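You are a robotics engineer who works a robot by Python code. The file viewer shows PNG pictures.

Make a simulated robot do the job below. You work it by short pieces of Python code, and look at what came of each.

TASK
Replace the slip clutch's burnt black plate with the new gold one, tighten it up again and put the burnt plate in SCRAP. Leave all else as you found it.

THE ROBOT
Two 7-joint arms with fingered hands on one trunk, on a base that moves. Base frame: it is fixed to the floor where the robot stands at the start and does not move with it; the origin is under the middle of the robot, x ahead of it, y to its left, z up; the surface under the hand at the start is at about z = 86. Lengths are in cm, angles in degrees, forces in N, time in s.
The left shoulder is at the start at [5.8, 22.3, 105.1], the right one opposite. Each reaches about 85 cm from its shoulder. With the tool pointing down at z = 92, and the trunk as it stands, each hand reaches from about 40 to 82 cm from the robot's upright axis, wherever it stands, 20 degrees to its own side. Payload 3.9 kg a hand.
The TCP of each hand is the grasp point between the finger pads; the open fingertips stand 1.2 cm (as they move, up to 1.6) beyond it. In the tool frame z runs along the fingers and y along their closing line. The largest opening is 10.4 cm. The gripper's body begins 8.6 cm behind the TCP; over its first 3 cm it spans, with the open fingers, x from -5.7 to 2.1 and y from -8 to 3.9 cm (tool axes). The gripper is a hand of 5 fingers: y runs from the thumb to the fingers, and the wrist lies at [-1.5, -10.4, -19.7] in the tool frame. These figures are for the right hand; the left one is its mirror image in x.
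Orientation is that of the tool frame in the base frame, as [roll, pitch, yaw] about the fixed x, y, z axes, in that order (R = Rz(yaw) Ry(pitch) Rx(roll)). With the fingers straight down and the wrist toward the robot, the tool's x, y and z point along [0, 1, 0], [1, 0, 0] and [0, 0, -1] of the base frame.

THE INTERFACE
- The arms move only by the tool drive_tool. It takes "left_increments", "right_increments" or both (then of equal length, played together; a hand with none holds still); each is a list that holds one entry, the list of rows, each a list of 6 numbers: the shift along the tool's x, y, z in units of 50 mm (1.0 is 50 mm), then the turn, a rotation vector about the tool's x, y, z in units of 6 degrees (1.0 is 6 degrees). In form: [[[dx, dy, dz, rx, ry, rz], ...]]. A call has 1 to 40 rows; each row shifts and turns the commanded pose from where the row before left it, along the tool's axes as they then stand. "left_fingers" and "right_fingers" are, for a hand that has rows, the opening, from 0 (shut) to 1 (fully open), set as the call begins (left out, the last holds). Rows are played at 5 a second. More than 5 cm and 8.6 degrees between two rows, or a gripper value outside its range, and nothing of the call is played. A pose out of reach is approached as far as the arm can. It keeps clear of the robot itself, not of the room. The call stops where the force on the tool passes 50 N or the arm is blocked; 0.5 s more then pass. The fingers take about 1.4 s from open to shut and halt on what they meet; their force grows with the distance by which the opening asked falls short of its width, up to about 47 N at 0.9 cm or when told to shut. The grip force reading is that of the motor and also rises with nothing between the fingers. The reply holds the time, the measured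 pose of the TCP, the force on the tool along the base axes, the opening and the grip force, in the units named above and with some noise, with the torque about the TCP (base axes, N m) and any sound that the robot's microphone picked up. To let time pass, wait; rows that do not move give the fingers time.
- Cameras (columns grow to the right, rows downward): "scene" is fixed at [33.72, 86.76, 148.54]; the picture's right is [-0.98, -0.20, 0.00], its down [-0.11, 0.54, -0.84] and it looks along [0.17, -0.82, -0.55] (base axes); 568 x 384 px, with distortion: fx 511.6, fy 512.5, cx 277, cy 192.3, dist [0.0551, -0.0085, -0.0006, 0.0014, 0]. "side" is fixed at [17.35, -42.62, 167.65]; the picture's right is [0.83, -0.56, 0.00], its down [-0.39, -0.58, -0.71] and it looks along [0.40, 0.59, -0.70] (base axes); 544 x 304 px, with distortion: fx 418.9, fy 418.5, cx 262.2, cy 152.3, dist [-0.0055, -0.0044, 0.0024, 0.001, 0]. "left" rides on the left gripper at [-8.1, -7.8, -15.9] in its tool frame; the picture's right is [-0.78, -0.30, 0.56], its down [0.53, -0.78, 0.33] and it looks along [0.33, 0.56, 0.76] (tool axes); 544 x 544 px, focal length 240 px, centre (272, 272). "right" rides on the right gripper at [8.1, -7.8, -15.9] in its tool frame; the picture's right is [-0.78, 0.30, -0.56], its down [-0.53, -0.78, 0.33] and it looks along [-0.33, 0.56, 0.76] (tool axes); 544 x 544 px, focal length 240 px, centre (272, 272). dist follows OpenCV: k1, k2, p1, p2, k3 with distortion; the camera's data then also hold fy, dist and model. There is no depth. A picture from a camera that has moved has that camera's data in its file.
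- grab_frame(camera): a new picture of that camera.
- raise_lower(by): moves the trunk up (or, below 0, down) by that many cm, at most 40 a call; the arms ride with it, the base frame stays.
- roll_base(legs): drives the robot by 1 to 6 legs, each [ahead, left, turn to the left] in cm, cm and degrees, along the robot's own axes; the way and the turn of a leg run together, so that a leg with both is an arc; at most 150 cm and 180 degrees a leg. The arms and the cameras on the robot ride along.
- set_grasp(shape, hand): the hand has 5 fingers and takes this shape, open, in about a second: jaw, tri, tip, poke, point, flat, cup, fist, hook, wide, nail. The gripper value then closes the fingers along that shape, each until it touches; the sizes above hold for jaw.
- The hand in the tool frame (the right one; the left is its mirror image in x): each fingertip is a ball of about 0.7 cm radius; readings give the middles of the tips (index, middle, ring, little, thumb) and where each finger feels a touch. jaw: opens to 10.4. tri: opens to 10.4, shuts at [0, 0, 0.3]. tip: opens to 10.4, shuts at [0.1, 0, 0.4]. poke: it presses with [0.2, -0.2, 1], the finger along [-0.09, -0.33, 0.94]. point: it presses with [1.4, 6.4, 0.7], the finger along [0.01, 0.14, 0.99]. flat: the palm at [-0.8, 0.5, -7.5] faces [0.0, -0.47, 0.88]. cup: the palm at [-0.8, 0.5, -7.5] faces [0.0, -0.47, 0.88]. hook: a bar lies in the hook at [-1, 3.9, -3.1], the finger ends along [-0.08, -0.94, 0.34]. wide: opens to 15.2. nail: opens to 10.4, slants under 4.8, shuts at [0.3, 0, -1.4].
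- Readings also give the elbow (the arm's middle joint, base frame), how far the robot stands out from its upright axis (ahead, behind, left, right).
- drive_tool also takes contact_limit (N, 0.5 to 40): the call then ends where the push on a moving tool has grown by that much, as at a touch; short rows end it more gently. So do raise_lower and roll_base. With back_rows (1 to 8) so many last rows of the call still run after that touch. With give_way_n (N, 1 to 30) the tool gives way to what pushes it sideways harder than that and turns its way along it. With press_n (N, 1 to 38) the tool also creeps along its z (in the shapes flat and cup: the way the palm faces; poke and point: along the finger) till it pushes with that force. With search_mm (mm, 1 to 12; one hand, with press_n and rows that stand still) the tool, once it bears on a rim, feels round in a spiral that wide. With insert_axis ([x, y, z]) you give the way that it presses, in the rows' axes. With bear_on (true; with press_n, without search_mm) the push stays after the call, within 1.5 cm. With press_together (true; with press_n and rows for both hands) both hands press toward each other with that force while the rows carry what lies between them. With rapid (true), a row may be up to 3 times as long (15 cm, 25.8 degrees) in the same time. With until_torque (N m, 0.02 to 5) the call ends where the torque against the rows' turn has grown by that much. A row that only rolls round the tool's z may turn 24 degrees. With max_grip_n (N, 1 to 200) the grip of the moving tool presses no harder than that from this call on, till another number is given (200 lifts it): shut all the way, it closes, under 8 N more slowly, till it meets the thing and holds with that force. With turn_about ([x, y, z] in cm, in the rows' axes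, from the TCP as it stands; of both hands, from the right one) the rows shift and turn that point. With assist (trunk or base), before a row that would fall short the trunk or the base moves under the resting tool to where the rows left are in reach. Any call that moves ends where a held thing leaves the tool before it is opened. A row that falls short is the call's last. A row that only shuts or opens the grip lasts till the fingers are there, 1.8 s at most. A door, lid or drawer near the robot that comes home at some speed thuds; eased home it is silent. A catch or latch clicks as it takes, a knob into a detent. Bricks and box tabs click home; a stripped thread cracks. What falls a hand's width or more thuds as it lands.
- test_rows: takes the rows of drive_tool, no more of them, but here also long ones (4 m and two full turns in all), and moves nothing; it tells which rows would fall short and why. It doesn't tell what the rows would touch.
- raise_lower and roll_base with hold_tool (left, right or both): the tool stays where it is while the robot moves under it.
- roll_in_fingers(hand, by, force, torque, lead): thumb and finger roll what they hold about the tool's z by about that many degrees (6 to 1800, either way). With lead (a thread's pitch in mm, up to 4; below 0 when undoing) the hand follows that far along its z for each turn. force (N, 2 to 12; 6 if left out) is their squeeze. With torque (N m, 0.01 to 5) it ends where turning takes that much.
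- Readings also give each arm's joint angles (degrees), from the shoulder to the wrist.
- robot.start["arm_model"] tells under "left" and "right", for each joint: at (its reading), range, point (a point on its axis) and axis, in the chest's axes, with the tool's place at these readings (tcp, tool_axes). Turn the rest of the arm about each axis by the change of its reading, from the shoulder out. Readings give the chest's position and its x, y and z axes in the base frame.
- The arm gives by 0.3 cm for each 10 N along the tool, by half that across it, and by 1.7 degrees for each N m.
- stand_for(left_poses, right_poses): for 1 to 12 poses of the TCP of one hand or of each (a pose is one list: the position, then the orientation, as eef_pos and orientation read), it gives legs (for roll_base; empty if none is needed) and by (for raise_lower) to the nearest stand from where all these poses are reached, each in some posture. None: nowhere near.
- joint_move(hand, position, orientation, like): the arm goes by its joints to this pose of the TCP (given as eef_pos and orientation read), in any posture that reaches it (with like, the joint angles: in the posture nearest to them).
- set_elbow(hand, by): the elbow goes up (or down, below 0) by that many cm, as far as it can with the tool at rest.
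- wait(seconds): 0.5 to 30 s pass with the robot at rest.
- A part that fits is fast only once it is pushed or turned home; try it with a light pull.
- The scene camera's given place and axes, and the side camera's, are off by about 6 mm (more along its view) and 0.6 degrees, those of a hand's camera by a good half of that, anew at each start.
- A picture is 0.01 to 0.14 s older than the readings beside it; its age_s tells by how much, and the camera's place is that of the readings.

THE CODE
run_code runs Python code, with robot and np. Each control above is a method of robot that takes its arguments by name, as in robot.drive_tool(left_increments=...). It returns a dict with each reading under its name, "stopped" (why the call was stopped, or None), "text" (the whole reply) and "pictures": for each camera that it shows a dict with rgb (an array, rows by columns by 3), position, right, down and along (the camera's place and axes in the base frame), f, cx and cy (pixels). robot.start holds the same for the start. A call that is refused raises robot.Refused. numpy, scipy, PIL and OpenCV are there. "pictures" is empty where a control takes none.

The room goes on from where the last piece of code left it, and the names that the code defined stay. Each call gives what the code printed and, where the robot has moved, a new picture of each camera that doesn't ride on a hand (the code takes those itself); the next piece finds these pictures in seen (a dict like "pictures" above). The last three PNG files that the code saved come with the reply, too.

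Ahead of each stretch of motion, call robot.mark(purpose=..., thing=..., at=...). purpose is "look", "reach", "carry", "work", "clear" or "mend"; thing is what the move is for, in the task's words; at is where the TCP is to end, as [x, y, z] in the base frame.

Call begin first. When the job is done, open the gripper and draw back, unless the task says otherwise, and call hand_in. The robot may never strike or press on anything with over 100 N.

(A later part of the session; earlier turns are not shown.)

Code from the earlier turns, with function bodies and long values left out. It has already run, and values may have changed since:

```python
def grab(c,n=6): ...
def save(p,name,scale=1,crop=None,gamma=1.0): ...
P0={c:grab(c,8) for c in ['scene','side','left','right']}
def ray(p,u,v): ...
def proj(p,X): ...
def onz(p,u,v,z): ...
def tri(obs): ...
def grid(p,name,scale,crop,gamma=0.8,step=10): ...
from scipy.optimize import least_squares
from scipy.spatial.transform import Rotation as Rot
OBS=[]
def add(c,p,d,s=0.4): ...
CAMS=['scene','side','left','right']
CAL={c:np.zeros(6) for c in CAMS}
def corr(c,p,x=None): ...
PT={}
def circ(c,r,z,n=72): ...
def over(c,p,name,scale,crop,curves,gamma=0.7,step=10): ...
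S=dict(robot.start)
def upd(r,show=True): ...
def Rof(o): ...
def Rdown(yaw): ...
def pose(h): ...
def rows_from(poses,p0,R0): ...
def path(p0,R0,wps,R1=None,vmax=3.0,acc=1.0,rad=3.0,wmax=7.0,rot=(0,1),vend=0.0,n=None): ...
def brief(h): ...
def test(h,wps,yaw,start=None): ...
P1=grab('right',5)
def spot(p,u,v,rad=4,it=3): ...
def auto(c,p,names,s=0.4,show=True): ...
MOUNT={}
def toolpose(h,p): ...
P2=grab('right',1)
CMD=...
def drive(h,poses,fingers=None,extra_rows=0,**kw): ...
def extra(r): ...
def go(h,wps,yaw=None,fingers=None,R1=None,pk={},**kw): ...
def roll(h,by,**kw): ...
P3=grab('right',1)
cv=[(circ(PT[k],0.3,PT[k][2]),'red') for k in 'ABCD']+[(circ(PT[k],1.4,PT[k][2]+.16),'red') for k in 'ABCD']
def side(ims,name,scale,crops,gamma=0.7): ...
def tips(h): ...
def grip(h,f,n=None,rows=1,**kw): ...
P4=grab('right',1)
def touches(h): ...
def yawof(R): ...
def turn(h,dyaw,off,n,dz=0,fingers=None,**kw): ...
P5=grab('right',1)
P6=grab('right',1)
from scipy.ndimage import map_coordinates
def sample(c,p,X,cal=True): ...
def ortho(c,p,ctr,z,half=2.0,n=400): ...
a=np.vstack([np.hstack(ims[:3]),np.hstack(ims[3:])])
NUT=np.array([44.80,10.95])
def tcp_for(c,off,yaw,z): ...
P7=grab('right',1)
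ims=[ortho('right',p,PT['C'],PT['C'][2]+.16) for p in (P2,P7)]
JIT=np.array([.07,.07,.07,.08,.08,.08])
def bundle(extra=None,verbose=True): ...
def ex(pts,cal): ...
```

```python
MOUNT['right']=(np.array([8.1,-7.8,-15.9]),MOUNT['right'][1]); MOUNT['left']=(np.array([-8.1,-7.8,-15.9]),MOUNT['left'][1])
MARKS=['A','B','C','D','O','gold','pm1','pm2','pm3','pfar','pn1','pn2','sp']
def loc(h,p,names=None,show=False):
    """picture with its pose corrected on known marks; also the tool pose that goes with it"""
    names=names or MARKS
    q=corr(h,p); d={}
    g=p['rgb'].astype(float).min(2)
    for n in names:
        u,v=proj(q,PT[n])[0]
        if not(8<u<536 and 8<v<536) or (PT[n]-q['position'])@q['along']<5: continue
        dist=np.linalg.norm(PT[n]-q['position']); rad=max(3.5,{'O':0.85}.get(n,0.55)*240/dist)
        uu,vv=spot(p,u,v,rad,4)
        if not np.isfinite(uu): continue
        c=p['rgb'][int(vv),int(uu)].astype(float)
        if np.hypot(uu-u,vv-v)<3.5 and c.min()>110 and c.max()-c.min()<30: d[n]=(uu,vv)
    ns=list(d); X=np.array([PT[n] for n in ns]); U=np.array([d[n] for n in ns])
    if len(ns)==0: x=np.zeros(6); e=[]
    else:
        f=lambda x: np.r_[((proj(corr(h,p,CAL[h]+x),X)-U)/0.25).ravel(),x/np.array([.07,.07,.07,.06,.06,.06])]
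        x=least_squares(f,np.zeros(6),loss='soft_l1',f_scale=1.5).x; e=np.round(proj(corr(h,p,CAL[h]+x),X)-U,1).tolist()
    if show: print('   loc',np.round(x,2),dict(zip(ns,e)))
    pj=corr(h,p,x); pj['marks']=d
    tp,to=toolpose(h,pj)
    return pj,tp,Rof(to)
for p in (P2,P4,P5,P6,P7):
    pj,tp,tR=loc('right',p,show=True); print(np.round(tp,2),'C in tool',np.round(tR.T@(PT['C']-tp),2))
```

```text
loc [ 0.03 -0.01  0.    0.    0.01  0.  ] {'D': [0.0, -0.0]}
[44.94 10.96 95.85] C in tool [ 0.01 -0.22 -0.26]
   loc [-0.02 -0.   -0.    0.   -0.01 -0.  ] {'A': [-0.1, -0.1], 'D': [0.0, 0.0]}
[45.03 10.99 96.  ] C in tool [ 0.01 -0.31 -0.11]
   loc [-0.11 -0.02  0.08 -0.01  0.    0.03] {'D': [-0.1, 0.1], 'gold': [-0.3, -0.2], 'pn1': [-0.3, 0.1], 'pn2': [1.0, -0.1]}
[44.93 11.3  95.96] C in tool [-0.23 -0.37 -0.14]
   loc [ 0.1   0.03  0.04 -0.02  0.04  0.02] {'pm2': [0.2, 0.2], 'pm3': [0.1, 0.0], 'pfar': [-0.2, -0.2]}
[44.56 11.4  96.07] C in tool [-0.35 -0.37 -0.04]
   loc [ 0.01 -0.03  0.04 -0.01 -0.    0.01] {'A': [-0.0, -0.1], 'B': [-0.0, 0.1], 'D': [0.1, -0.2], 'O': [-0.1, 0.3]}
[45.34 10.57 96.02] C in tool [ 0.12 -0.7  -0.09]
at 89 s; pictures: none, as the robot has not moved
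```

```python
def loc(h,p,names=None,show=False):
    names=names or MARKS
    q=corr(h,p); d={}
    a=p['rgb'].astype(float); g=a.min(2); yy,xx=np.mgrid[0:544,0:544]
    for n in names:
        u,v=proj(q,PT[n])[0]
        if not(10<u<534 and 10<v<534) or (PT[n]-q['position'])@q['along']<5: continue
        dist=np.linalg.norm(PT[n]-q['position']); rad=max(3.5,{'O':0.85}.get(n,0.55)*240/dist)
        with np.errstate(all='ignore'):
            try: uu,vv=spot(p,u,v,rad,4)
            except Exception: continue
        if not np.isfinite(uu): continue
        rr=np.hypot(xx+.5-uu,yy+.5-vv); c=a[rr<rad*0.45].mean(0); ring=np.percentile(g[(rr>rad*0.9)&(rr<rad*1.3)],80)
        if np.hypot(uu-u,vv-v)<3.5 and c.min()>ring+22 and c.max()-c.min()<0.2*c.max(): d[n]=(uu,vv)
    for it in range(2):
        ns=list(d); X=np.array([PT[n] for n in ns]); U=np.array([d[n] for n in ns])
        if len(ns)==0: x=np.zeros(6); e=np.zeros((0,2)); break
        f=lambda x: np.r_[((proj(corr(h,p,CAL[h]+x),X)-U)/0.25).ravel(),x/np.array([.07,.07,.07,.06,.06,.06])]
        x=least_squares(f,np.zeros(6),loss='soft_l1',f_scale=1.5).x; e=proj(corr(h,p,CAL[h]+x),X)-U
        if it==0: d={n:d[n] for n,ee in zip(ns,e) if np.hypot(*ee)<0.9}
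    if show: print('   loc',np.round(x,2),dict(zip(ns,np.round(e,1).tolist())))
    pj=corr(h,p,x); pj['marks']=d
    tp,to=toolpose(h,pj)
    return pj,tp,Rof(to)
def look(h,pt=None,show=False):
    p=grab(h,1); pj,tp,tR=loc(h,p,show=show)
    print('    seen tool',np.round(tp,2),np.round(Rot.from_matrix(tR).as_euler('xyz',degrees=True),1),'marks',len(pj['marks']),'' if pt is None else ('target in tool',np.round(tR.T@(np.array(pt)-tp),2).tolist()))
    pj['tp'],pj['tR'],pj['raw']=tp,tR,p
    return pj
q=look('right',PT['C'],True)
robot.mark(purpose='work',thing='first thumb nut: unscrew',at=[44.9,11.1,96.1])
p0,R0=CMD['right']
tgt=p0+R0@np.array([0.09-0.2,-0.43,-0.05])
r=go('right',[tgt],76,pk=dict(n=3))
q=look('right',PT['C'],True)
```

```text
loc [ 0.01 -0.03  0.04 -0.02 -0.02  0.05] {'A': [-0.0, -0.1], 'B': [0.0, 0.1], 'D': [0.2, -0.2], 'O': [-0.0, 0.3], 'sp': [-0.3, 0.1]}
    seen tool [45.34 10.58 96.01] [179.8  -0.   69.9] marks 5 ('target in tool', [0.11, -0.7, -0.1])
right t 90.4 pos [45.01, 10.65, 96.05] ori [179.8, 0.1, 76.0] F [0.8, 0.6, -0.3] T [0.01, -0.01, -0.01] gap 4.21 grip 0.0 stopped None
    err [ 0.13 -0.02  0.  ]
   loc [ 0.02 -0.04 -0.   -0.01 -0.01  0.02] {'A': [0.1, -0.3], 'B': [-0.1, 0.1], 'D': [0.1, -0.1], 'O': [-0.2, 0.3], 'sp': [-0.0, 0.0]}
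    seen tool [44.91 10.64 96.09] [179.8   0.2  75.9] marks 5 ('target in tool', [0.23, -0.24, -0.02])
at 90 s; pictures: scene, side
```

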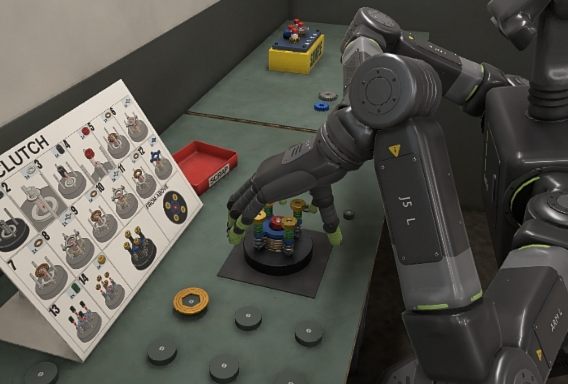

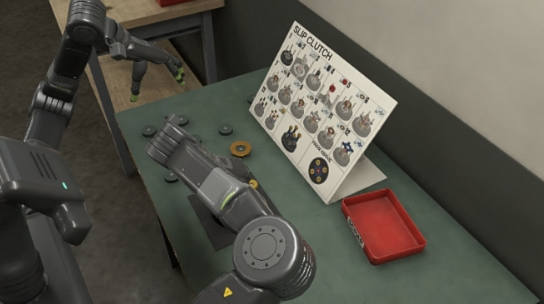

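```python
p0,R0=CMD['right']
r=drive('right',[(p0+R0@np.array([0.17,0,0]),R0)],0.0,extra_rows=3,max_grip_n=40); tips('right')
q=look('right',PT['C'])
r=turn('right',24,(0.03,-0.27),4,until_torque=0.7)
q=look('right',PT['C'])
```

```text
right t 91.7 pos [45.02, 10.88, 95.96] ori [179.9, 0.2, 75.9] F [-1.2, -0.7, 1.1] T [-0.01, -0.04, -0.06] gap 1.98 grip 40.0 stopped None
    err [ 0.09  0.04 -0.09]
    tips [-0.02, 1.48, 0.44] [-0.01, -2.1, 0.28] touch ['right_touch: [[0.05, 1.1, 0.39], -, -, -, [0.0, -1.61, 0.37]]'] ['right_mean force: [-0.26, -0.05, 0.16]']
    seen tool [44.96 10.81 96.03] [179.7   0.3  75.8] marks 5 ('target in tool', [0.05, -0.26, -0.08])
right t 93.1 pos [44.78, 11.16, 96.08] ori [-179.8, 0.2, 100.0] F [-5.6, 1.9, -0.2] T [-0.01, -0.02, -0.11] gap 2.03 grip 40.0 stopped None
    err [-0.16  0.21  0.03]
    tips [0.0, 1.67, 0.25] [0.61, -1.69, 0.23] touch ['right_touch: [[-0.03, 1.3, 0.31], -, -, -, [0.42, -1.26, 0.16]]'] []
    seen tool [44.76 11.14 95.98] [-179.9    0.3  100. ] marks 4 ('target in tool', [-0.21, -0.07, -0.13])
at 93 s; pictures: scene, side
```

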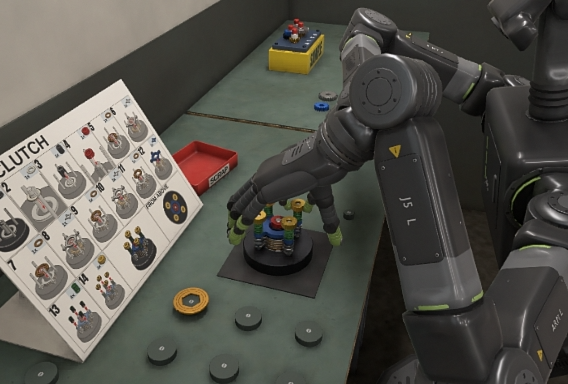

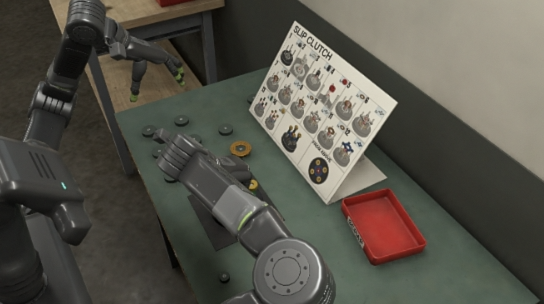

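```python
def gold(rgb): return (rgb[...,0]-rgb[...,2])/(rgb.sum(-1)/3+15)
def rimfit(pj,c,z,r=1.4,feat=gold,sector=75,sign=1,w=0.35,free=False):
    """height of a round top from the far part of its outline"""
    v=np.array(c[:2])-pj['position'][:2]; a0=np.arctan2(v[1],v[0]); t=a0+np.radians(np.linspace(-sector,sector,31))
    rr=np.linspace(r-w,r+w,29); E=[];W=[]
    for a in t:
        X=np.stack([c[0]+rr*np.cos(a),c[1]+rr*np.sin(a),np.full_like(rr,z)],1)
        f=sign*feat(sample(None,pj,X,False)); lo,hi=f[-5:].mean(),f[:5].mean()
        e=rr[0]+np.clip((f-lo)/(hi-lo+1e-9),0,1).mean()*(rr[-1]-rr[0]); E.append(e);W.append(hi-lo)
    E=np.array(E);W=np.array(W);m=W>0.6*np.percentile(W,80)
    k=np.linalg.norm(v)/(pj['position'][2]-z)
    dz=(E-r)/(k*np.cos(t-a0))
    mm=m&(np.abs(t-a0)<np.radians(50))
    return round(float(np.median(dz[mm])+z),3) if mm.any() else None,int(mm.sum())
for nm,p in (('P1',P1),('P2',P2),('P3',P3),('P4',P4),('P5',P5),('P7',P7),('now',q['raw'])):
    pj=loc('right',p)[0]; print(nm,len(pj['marks']),{k:rimfit(pj,PT[k],96.3) for k in 'ABCD'})
over('right',q['raw'],'b.png',6,(150,210,330,400),[(circ(PT[k],1.4,96.28),'red') for k in 'ABCD'])
```

```text
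P1 7 {'A': (96.289, 19), 'B': (96.258, 7), 'C': (96.316, 19), 'D': (96.255, 12)}
P2 5 {'A': (96.305, 19), 'B': (96.253, 4), 'C': (96.227, 19), 'D': (96.294, 12)}
P3 5 {'A': (96.301, 19), 'B': (96.291, 6), 'C': (96.225, 20), 'D': (96.342, 11)}
P4 5 {'A': (96.299, 19), 'B': (96.31, 9), 'C': (96.252, 18), 'D': (96.312, 11)}
P5 7 {'A': (96.317, 19), 'B': (96.196, 11), 'C': (96.258, 20), 'D': (96.382, 8)}
P7 5 {'A': (96.261, 19), 'B': (96.303, 17), 'C': (96.155, 20), 'D': (96.499, 6)}
now 4 {'A': (96.312, 19), 'B': (96.327, 8), 'C': (96.281, 19), 'D': (96.298, 12)}
at 93 s; pictures: b.png
```

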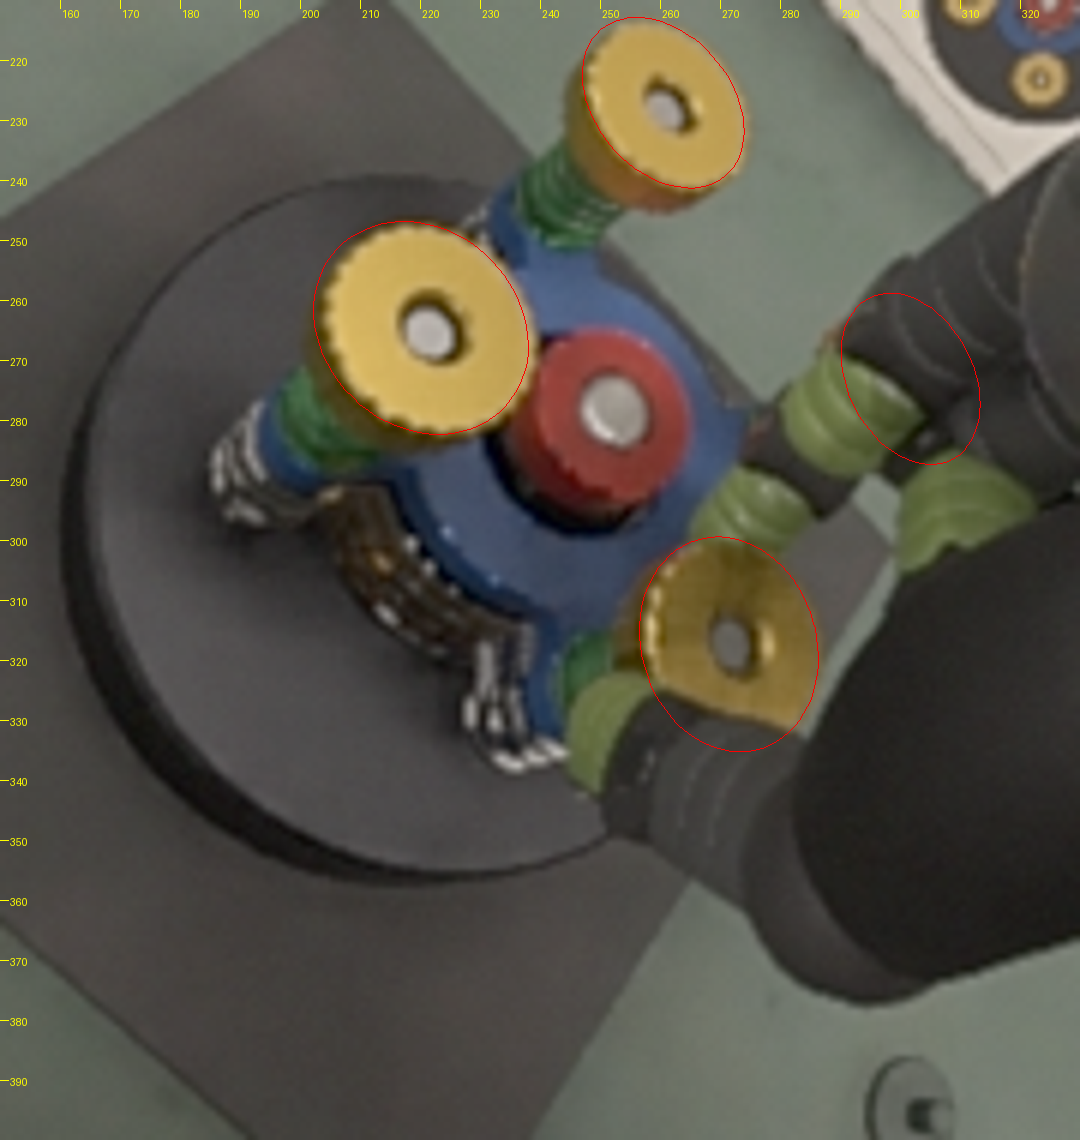

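```python
r=turn('right',24,(0.03,-0.27),4,until_torque=0.7)
q=look('right',PT['C'])
print([l for l in r['text'].split('\n') if 'sound' in l or 'heard' in l])
over('right',q['raw'],'b.png',6,(150,210,330,400),[(circ(PT[k],1.4,96.28),'red') for k in 'ABCD'])
```

```text
right t 94.2 pos [44.96, 11.41, 96.19] ori [-179.9, -0.3, 114.1] F [0.8, 4.9, 4.2] T [-0.04, -0.01, 0.01] gap 0.16 grip 12.6 stopped stopped in row 4 (right hand): the held thing left the tool; the commanded pose is now the measured one
    ['stopped in row 4 (right hand): the held thing left the tool; the commanded pose is now the measured one']
    tips [0.08, 1.13, 0.43] [0.55, -0.09, 0.12] touch ['right_touch: [-, -, -, -, [-0.16, -0.64, -0.17]]'] []
    seen tool [44.81 11.56 96.1 ] [-180.    -0.2  114.1] marks 4 ('target in tool', [-0.54, -0.34, -0.0])
[]
at 94 s; pictures: scene, side, b.png
```

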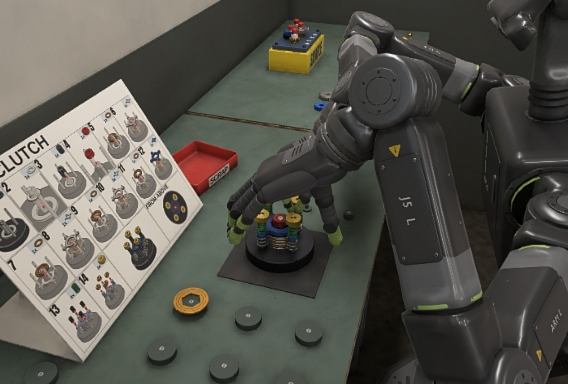

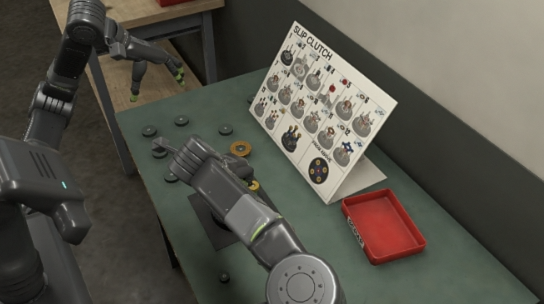

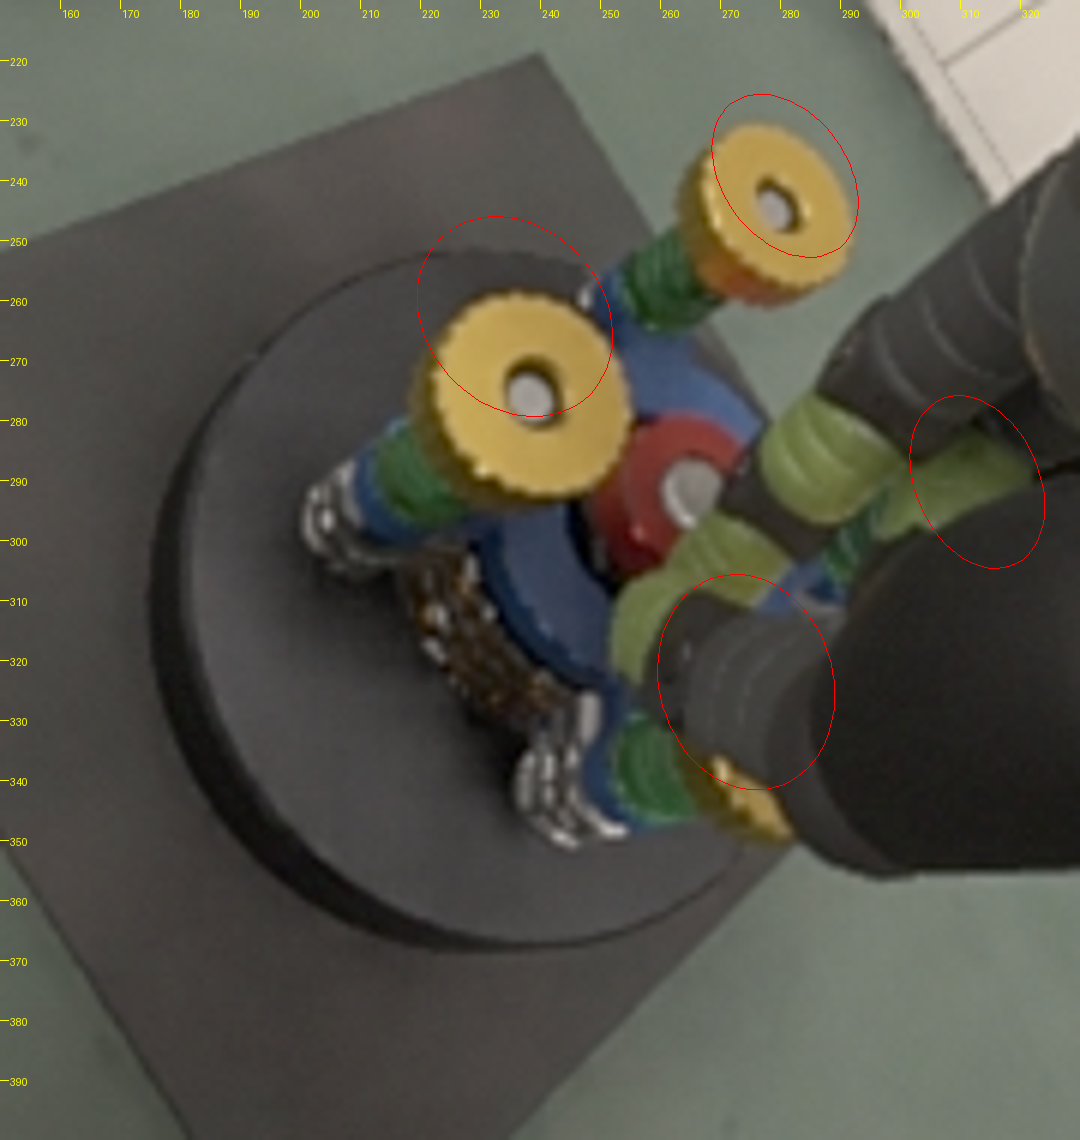

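```python
robot.mark(purpose='mend',thing='first thumb nut: lift clear and take a three-finger grip',at=[44.8,11.6,99.0])
p0,R0=CMD['right']
r=go('right',[p0+np.array([0,0.2,0.6]),p0+np.array([-0.3,-0.2,3.0])],90,fingers=0.05,pk=dict(vmax=1.2,acc=0.5,rad=1,rot=(0.35,1)))
r=upd(robot.set_grasp(shape='tri',hand='right')); brief('right'); print(S['right_fingertips'])
q=look('right',None,True)
over('right',q['raw'],'b.png',5,(130,200,370,420),[(circ(PT[k],1.4,96.28),'red') for k in 'ABCD'])
```

```text
right t 96.1 pos [44.47, 11.09, 98.99] ori [-179.9, 0.1, 90.2] F [-0.5, -0.7, 0.7] T [-0.02, -0.01, 0.02] gap 0.63 grip 0.0 stopped None
    err [-0.19 -0.12 -0.2 ]
right t 97.0 pos [44.44, 11.04, 98.94] ori [-179.9, 0.2, 90.2] F [0.1, 0.8, -1.0] T [0.0, 0.0, 0.01] gap 9.39 grip 0.1 stopped None
[[0.78, 5.62, 0.47], [-0.86, 5.27, 0.39], [-2.5, -0.72, -5.49], [-3.54, -0.78, -6.21], [-0.03, -5.82, 0.23]]
   loc [ 0.05  0.03 -0.16 -0.03  0.02  0.02] {'gold': [0.1, -0.1], 'sp': [0.0, 0.2]}
    seen tool [44.37 11.13 98.96] [180.    0.3  90.2] marks 2
at 97 s; pictures: scene, side, b.png
```

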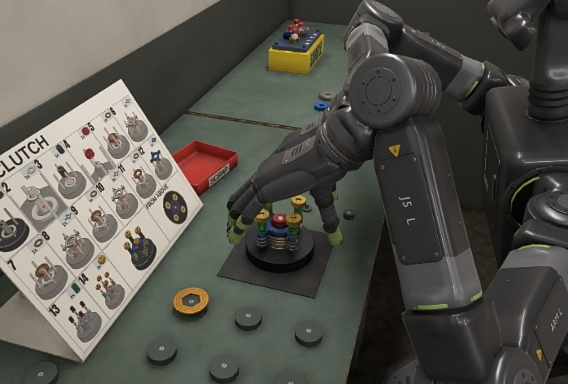

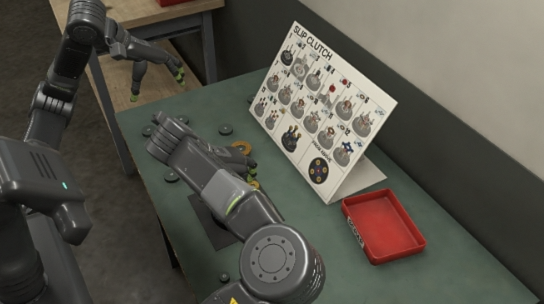

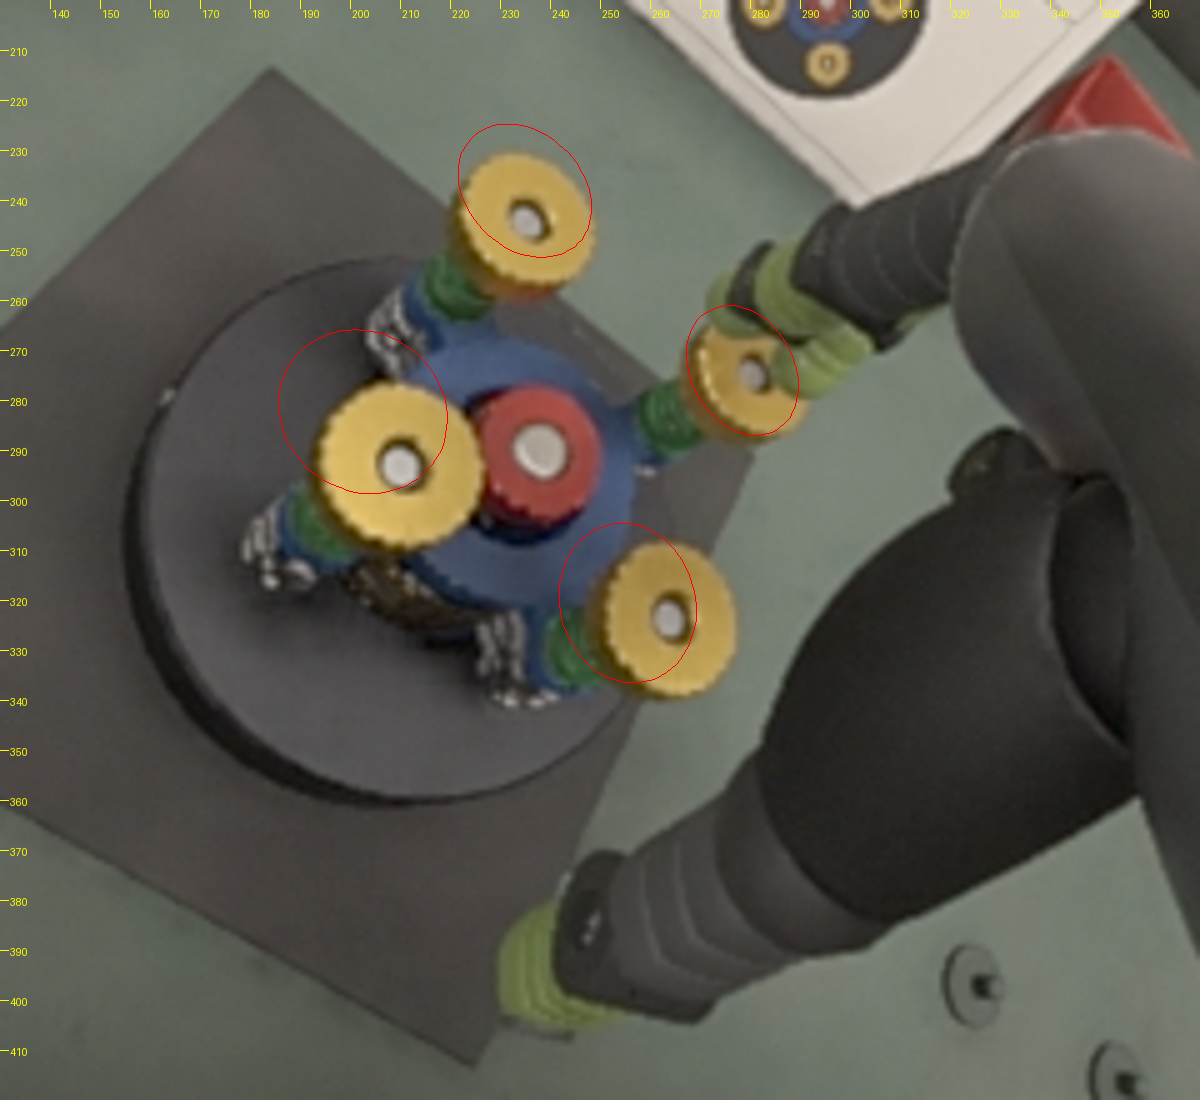

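```python
PT0={k:v.copy() for k,v in PT.items()}
ZS=96.10; ZO=93.73
def set_clutch(x,y,th):
    global CL; CL=np.array([x,y,th])
    for k,a in zip('ADCB',(0,90,180,270)):
        PT[k]=np.array([x+4*np.cos(np.radians(th+a)),y+4*np.sin(np.radians(th+a)),ZS])
    PT['O']=np.array([x,y,ZO])
CL0=np.array([PT0['O'][0],PT0['O'][1],np.degrees(np.arctan2(*(PT0['A']-PT0['C'])[1::-1]))]); print(CL0)
def fit_clutch(pj,d):
    def f(x):
        set_clutch(*x); return (proj(pj,np.array([PT[k] for k in d]))-np.array(list(d.values()))).ravel()
    s=least_squares(f,CL0); set_clutch(*s.x); print('clutch',np.round(s.x,2),'res',np.round(s.fun,1))
d={k:spot(q,130+u/5,200+v/5,4.5) for k,(u,v) in dict(A=(527,222),B=(754,375),C=(668,620),D=(399,466)).items()}
d['O']=spot(q,130+540/5,200+450/5,7.5)
fit_clutch(q,d)
q=look('right',PT['C'],True)
print({k:rimfit(q,PT[k],96.3) for k in 'ABCD'})
ps=grab('scene',1)
over('scene',ps,'a.png',12,(235,180,320,270),[(circ(PT[k],1.4,96.28),'red') for k in 'ABCD']+[(circ(PT['O'],6.4,88.4),'white')])
```

```text
[47.81609854 13.45806315 39.20301564]
clutch [47.62 12.8  46.1 ] res [ 0.2 -0.   0.  -0.  -0.1  0.1  0.1  0.2 -0.3 -0.2]
   loc [ 0.    0.01 -0.05  0.02  0.02  0.  ] {'A': [-0.1, -0.4], 'C': [0.2, 0.2], 'D': [-0.1, 0.3], 'O': [-0.2, -0.2], 'gold': [0.0, -0.3], 'pm1': [0.2, 0.2]}
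    seen tool [44.44 11.14 98.87] [180.    0.3  90.3] marks 6 ('target in tool', [-1.21, 0.4, 2.77])
{'A': (96.288, 19), 'B': (96.267, 7), 'C': (96.247, 20), 'D': (96.39, 8)}
at 101 s; pictures: a.png
```

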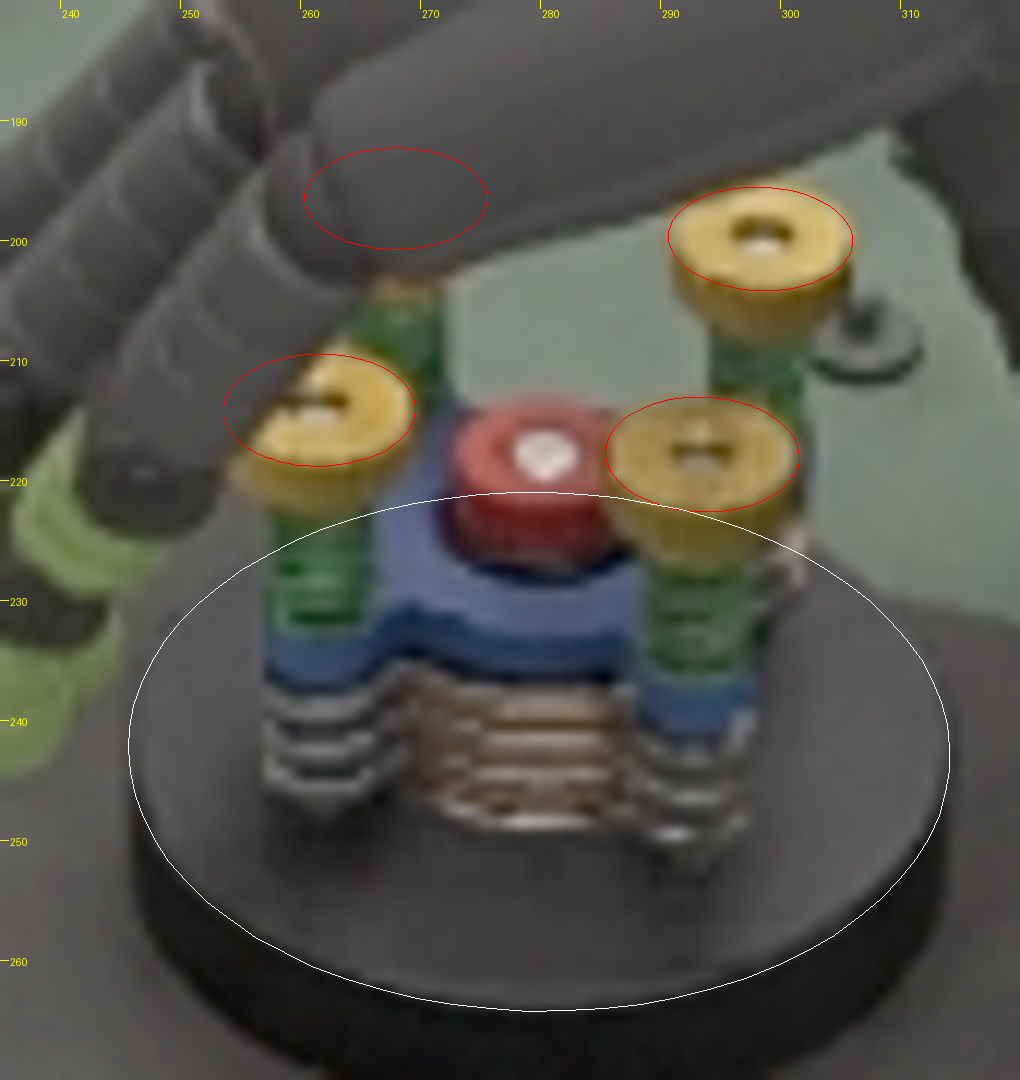

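```python
robot.mark(purpose='reach',thing='first thumb nut',at=[45.0,9.9,96.1])
OFF=np.array([-0.04,-0.17])
t=tcp_for(PT['C'],OFF,75,96.1)
r=go('right',[t+[0,0,2.6],t],75,fingers=0.42,pk=dict(vmax=0.6,acc=0.4,rad=1,rot=(0,0.6)),contact_limit=6)
print(S['right_fingertips'])
q=look('right',PT['C'],True)
over('right',q['raw'],'b.png',6,(150,210,330,400),[(circ(PT[k],1.4,96.28),'red') for k in 'ABCD'])
```

```text
right t 103.1 pos [44.8, 9.86, 95.86] ori [179.7, 0.1, 75.2] F [-0.6, -0.5, 2.4] T [-0.04, -0.11, -0.02] gap 4.36 grip 0.1 stopped None
    err [-0.22 -0.06 -0.24]
[[0.77, 2.8, 0.45], [-0.83, 2.87, 0.46], [-2.5, -0.72, -5.49], [-3.65, -0.79, -6.14], [0.04, -2.93, 0.35]]
   loc [-0.03  0.03 -0.08 -0.   -0.01 -0.04] {'A': [-0.8, -0.2], 'D': [0.4, 0.1], 'O': [-0.1, 0.0], 'sp': [0.1, 0.0]}
    seen tool [44.8   9.87 95.85] [179.7   0.3  75.1] marks 4 ('target in tool', [0.06, 0.03, -0.25])
at 103 s; pictures: scene, side, b.png
```

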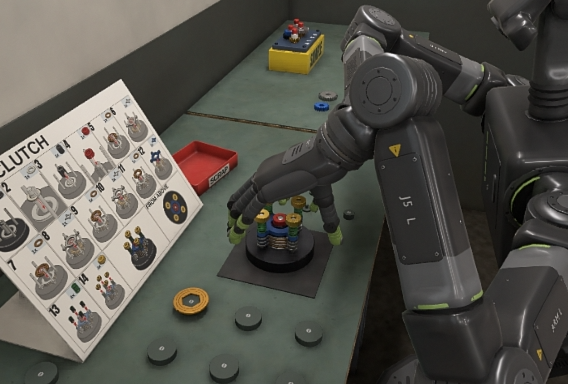

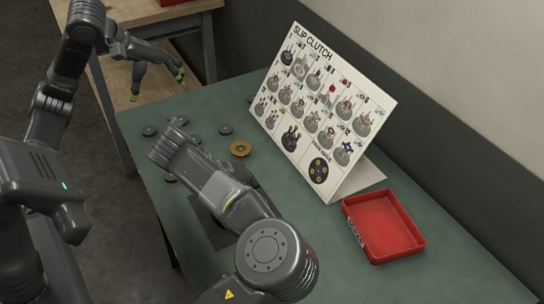

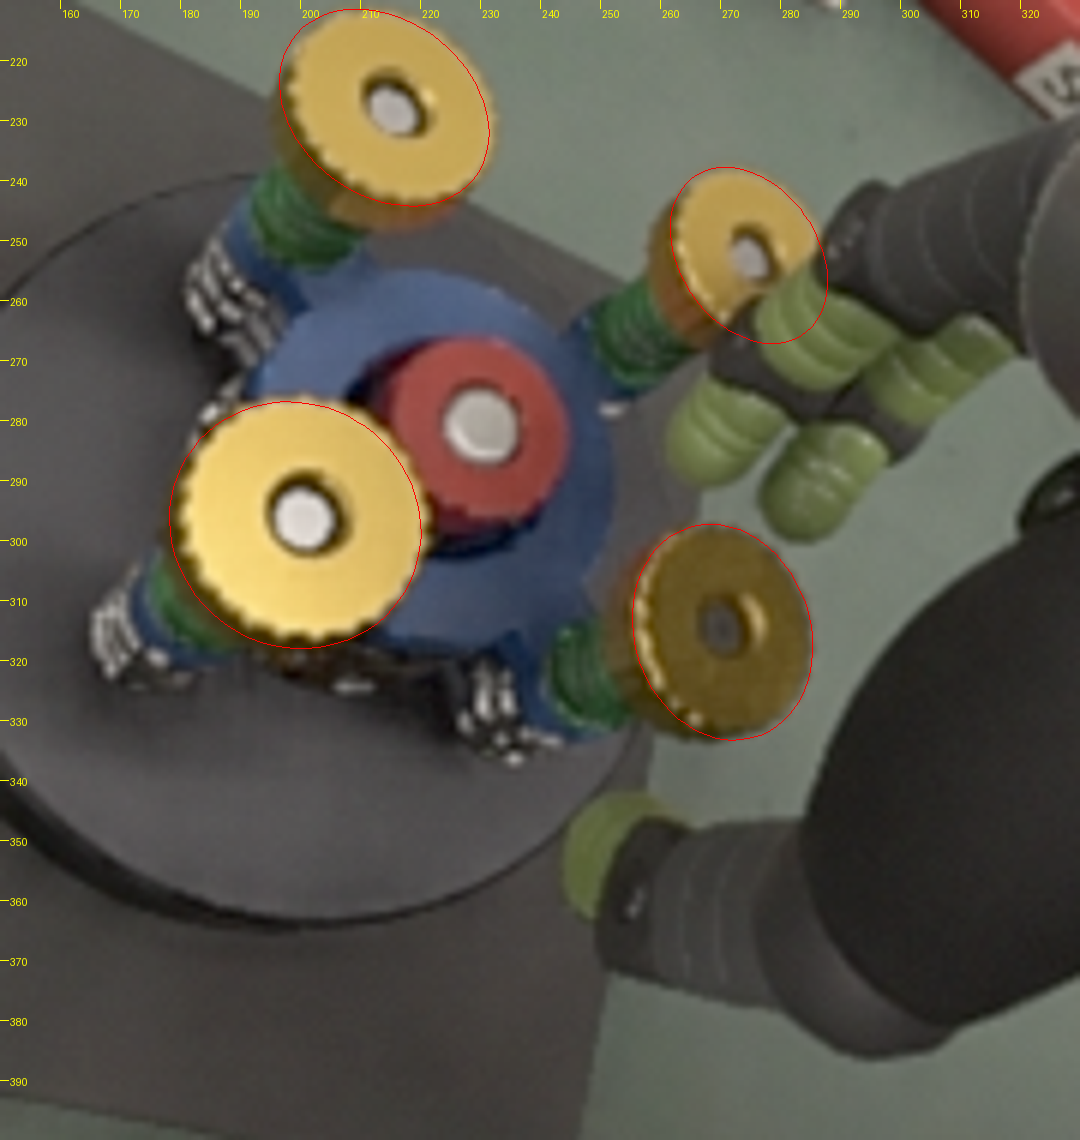

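```python
p0,R0=CMD['right']
r=drive('right',[(p0+R0@np.array([0.05,0.17,0])+[0,0,0.4],R0)],0.0,extra_rows=3,max_grip_n=22); tips('right'); print(S['right_fingertips'][1])
q=look('right',PT['C'])
robot.mark(purpose='work',thing='first thumb nut: unscrew',at=[44.9,10.1,96.3])
def turn(h,dyaw,off,n,dz=0,fingers=None,comp=0.0,**kw):
    """turn about a vertical axis through the point off (tool x,y); comp is a shift along tool x that makes up for the arm's lag"""
    p0,R0=CMD[h]; off=np.array([off[0],off[1],0.]); c=p0+R0@off
    ps=[]
    fs=np.arange(1,n+1)/n if np.isscalar(n) else np.cumsum(n)/np.sum(n)
    for f in fs:
        R=Rot.from_euler('z',dyaw*f,degrees=True).as_matrix()@R0
        ps.append((c-R@off+[0,0,dz*f]+R[:,0]*comp*min(1,abs(dyaw*f)/15),R))
    r=drive(h,ps,fingers,**kw); tips(h); return r
r=turn('right',24,OFF,4,comp=-0.15,until_torque=0.4); print(S['right_fingertips'][1])
q=look('right',PT['C'],True)
over('right',q['raw'],'b.png',6,(150,210,330,400),[(circ(PT[k],1.4,96.28),'red') for k in 'ABCD'])
```

```text
right t 105.1 pos [44.87, 9.97, 96.09] ori [179.8, 0.1, 75.2] F [1.1, -0.3, 0.2] T [-0.04, -0.02, 0.0] gap 1.8 grip 15.4 stopped None
    err [-0.32  0.05 -0.41]
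    tips [1.0, 1.42, 0.42] [0.05, -2.04, 0.29] touch ['right_touch: [[0.68, 0.97, 0.44], [-0.71, 1.05, 0.42], -, -, [0.03, -1.52, 0.31]]'] ['right_mean force: [0.21, -0.24, 0.27]']
[-0.93, 1.39, 0.37]
    seen tool [44.94  9.97 96.15] [179.7   0.2  75.2] marks 5 ('target in tool', [-0.07, -0.08, 0.05])
right t 106.5 pos [45.06, 9.59, 96.22] ori [-180.0, 0.5, 98.6] F [3.1, -4.4, 0.0] T [0.02, -0.04, -0.31] gap 1.74 grip 22.0 stopped None
    err [-0.14 -0.25 -0.28]
    tips [0.97, 1.6, 0.43] [0.7, -1.91, 0.26] touch ['right_touch: [[0.81, 1.22, 0.41], [-0.54, 1.06, 0.34], -, -, [0.45, -1.54, 0.25]]'] []
[-0.83, 1.19, 0.34]
   loc [-0.06 -0.07  0.12 -0.02  0.01 -0.11] {'A': [-0.5, -0.3], 'D': [0.0, 0.1], 'O': [0.3, -0.4], 'gold': [0.4, 0.6], 'pfar': [-0.3, 0.1]}
    seen tool [44.97  9.72 96.12] [179.9   0.5  98.6] marks 5 ('target in tool', [0.22, -0.1, 0.02])
at 106 s; pictures: scene, side, b.png
```

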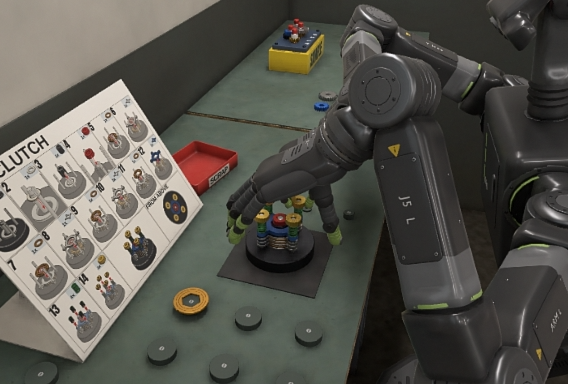

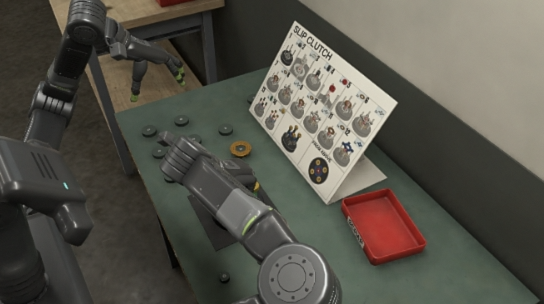

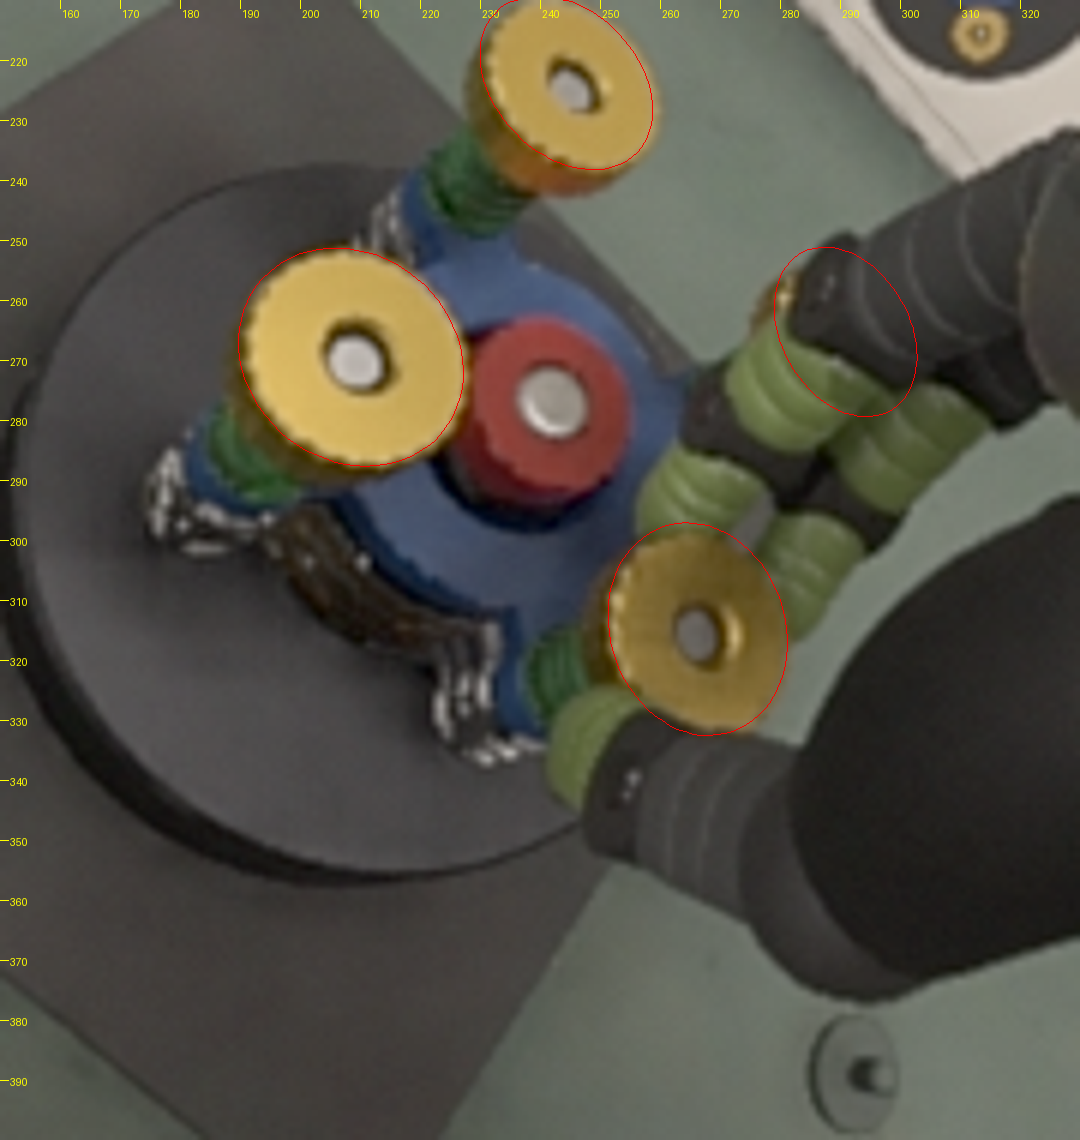

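```python
FIX=['gold','pm1','pm2','pm3','pfar','pn1','pn2','sp']
def track(h,show=True,pt=None):
    """camera pose and clutch pose together from one picture"""
    p=grab(h,1); q=corr(h,p); a=p['rgb'].astype(float); g=a.min(2); yy,xx=np.mgrid[0:544,0:544]; d={}
    for n in MARKS:
        u,v=proj(q,PT[n])[0]
        if not(10<u<534 and 10<v<534) or (PT[n]-q['position'])@q['along']<5: continue
        dist=np.linalg.norm(PT[n]-q['position']); rad=max(3.5,{'O':0.85}.get(n,0.55)*240/dist)
        with np.errstate(all='ignore'):
            try: uu,vv=spot(p,u,v,rad,6)
            except Exception: continue
        if not np.isfinite(uu): continue
        rr=np.hypot(xx+.5-uu,yy+.5-vv); c=a[rr<rad*0.45].mean(0); ring=np.percentile(g[(rr>rad*0.9)&(rr<rad*1.3)],70)
        if np.hypot(uu-u,vv-v)<(3.5 if n in FIX else 8) and c.min()>ring+20 and c.max()-c.min()<0.2*c.max(): d[n]=(uu,vv)
    c0=CL.copy()
    for it in range(2):
        ns=list(d);U=np.array([d[n] for n in ns]).reshape(-1,2)
        def f(x):
            set_clutch(*(c0+x[6:]))
            e=(proj(corr(h,p,CAL[h]+x[:6]),np.array([PT[n] for n in ns]))-U).ravel() if ns else np.zeros(0)
            return np.r_[e/0.3,x[:6]/np.array([.07,.07,.07,.06,.06,.06]),x[6:]/[.15,.15,1.5]]
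        s=least_squares(f,np.zeros(9),loss='soft_l1',f_scale=1.5); e=f(s.x)[:2*len(ns)].reshape(-1,2)*0.3
        if it==0: d={n:d[n] for n,ee in zip(ns,e) if np.hypot(*ee)<1.0}
    pj=corr(h,p,CAL[h]+s.x[:6]-CAL[h]); tp,to=toolpose(h,pj); tR=Rof(to)
    pj=corr(h,p,CAL[h]+s.x[:6]); pj['tp'],pj['tR'],pj['raw'],pj['marks']=tp,tR,p,d
    if show: print('    clutch',np.round(CL,2),'tool',np.round(tp,2),np.round(to,1),''.join(n+' ' for n in ns),'maxres',np.round(np.abs(e).max(),1) if ns else '', '' if pt is None else (pt+' in tool',np.round(tR.T@(PT[pt]-tp),2).tolist()))
    return pj
q=track('right',pt='C')
r=turn('right',12,OFF,3,comp=-0.08,until_torque=0.3,fingers=0.0,max_grip_n=28); print(S['right_fingertips'][1])
q=track('right',pt='C')
```

```text
clutch [47.52 12.7  45.4 ] tool [44.86  9.65 96.18] [179.9   0.5  98.5] A D O gold pm1 pfar  maxres 0.4 ('C in tool', [0.23, -0.12, 0.08])
right t 107.6 pos [44.76, 10.2, 96.1] ori [-180.0, 0.1, 111.5] F [-0.6, 6.1, -0.1] T [0.07, -0.15, -0.04] gap 1.52 grip 27.5 stopped None
    err [-0.45  0.38 -0.4 ]
    tips [0.88, 1.28, 0.33] [-1.0, -1.71, 0.13] touch ['right_touch: [[0.58, 1.04, 0.32], [-0.81, 1.28, 0.42], -, -, [-0.88, -1.27, 0.13]]'] []
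[-0.91, 1.51, 0.43]
    clutch [47.61 12.78 46.77] tool [44.68 10.22 96.11] [179.9   0.  111.4] D O gold pm1 pm2 pm3 pfar  maxres 0.3 ('C in tool', [-0.4, 0.05, 0.01])
at 108 s; pictures: scene, side
```

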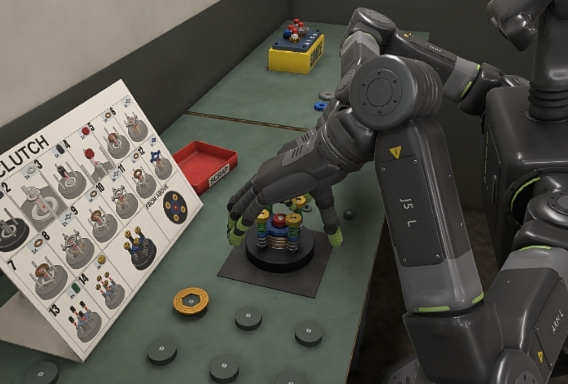

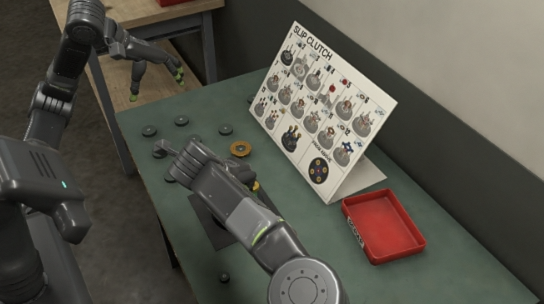

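```python
CMD['right']=(CMD['right'][0]+np.array([-0.22,-0.04,-0.27]),CMD['right'][1])
r=grip('right',0.39,rows=1)
def hop(k,yaw,z=96.3,off=OFF,up=2.4,fingers=None):
    p0,R0=CMD['right']; t=tcp_for(PT[k],off,yaw,z)
    r=go('right',[[p0[0],p0[1],max(p0[2],z)+up+0.6],[t[0],t[1],max(p0[2],z)+up+0.6],t],yaw,fingers=fingers,pk=dict(vmax=1.8,acc=0.6,rad=1.4,rot=(0.15,0.85)))
    return track('right',pt=k)
robot.mark(purpose='reach',thing='second thumb nut',at=[float(PT['A'][0]),float(PT['A'][1]),96.3])
q=hop('A',108)
print(S['right_fingertips'])
over('right',q['raw'],'b.png',5,(150,210,370,420),[(circ(PT[k],1.4,96.28),'red') for k in 'ABCD'])
```

```text
right t 110.4 pos [44.72, 10.15, 96.11] ori [179.8, -0.2, 111.9] F [-4.3, -1.0, 1.1] T [0.01, -0.11, 0.0] gap 3.88 grip 0.1 stopped None
    err [-0.27  0.37 -0.12]
    tips [0.9, 2.64, 0.43] [-0.08, -2.8, 0.24] touch ['right_touch: [-, [-1.27, 4.4, -0.15], -, -, -]'] ['right_mean force: [-0.94, -0.24, 0.69]']
right t 113.5 pos [50.5, 16.0, 96.22] ori [-179.9, 0.3, 108.3] F [-0.1, -0.9, 0.0] T [0.04, 0.01, 0.03] gap 3.87 grip 0.1 stopped None
    err [ 0.    0.22 -0.08]
    clutch [47.62 12.77 45.78] tool [50.45 15.94 96.22] [179.9   0.3 108.2] C D gold pm1 pfar  maxres 0.2 ('A in tool', [-0.27, -0.13, 0.12])
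[[0.9, 2.64, 0.43], [-0.82, 2.79, 0.49], [-2.41, -0.7, -5.5], [-3.58, -0.83, -6.27], [-0.08, -2.8, 0.24]]
at 114 s; pictures: scene, side, b.png
```

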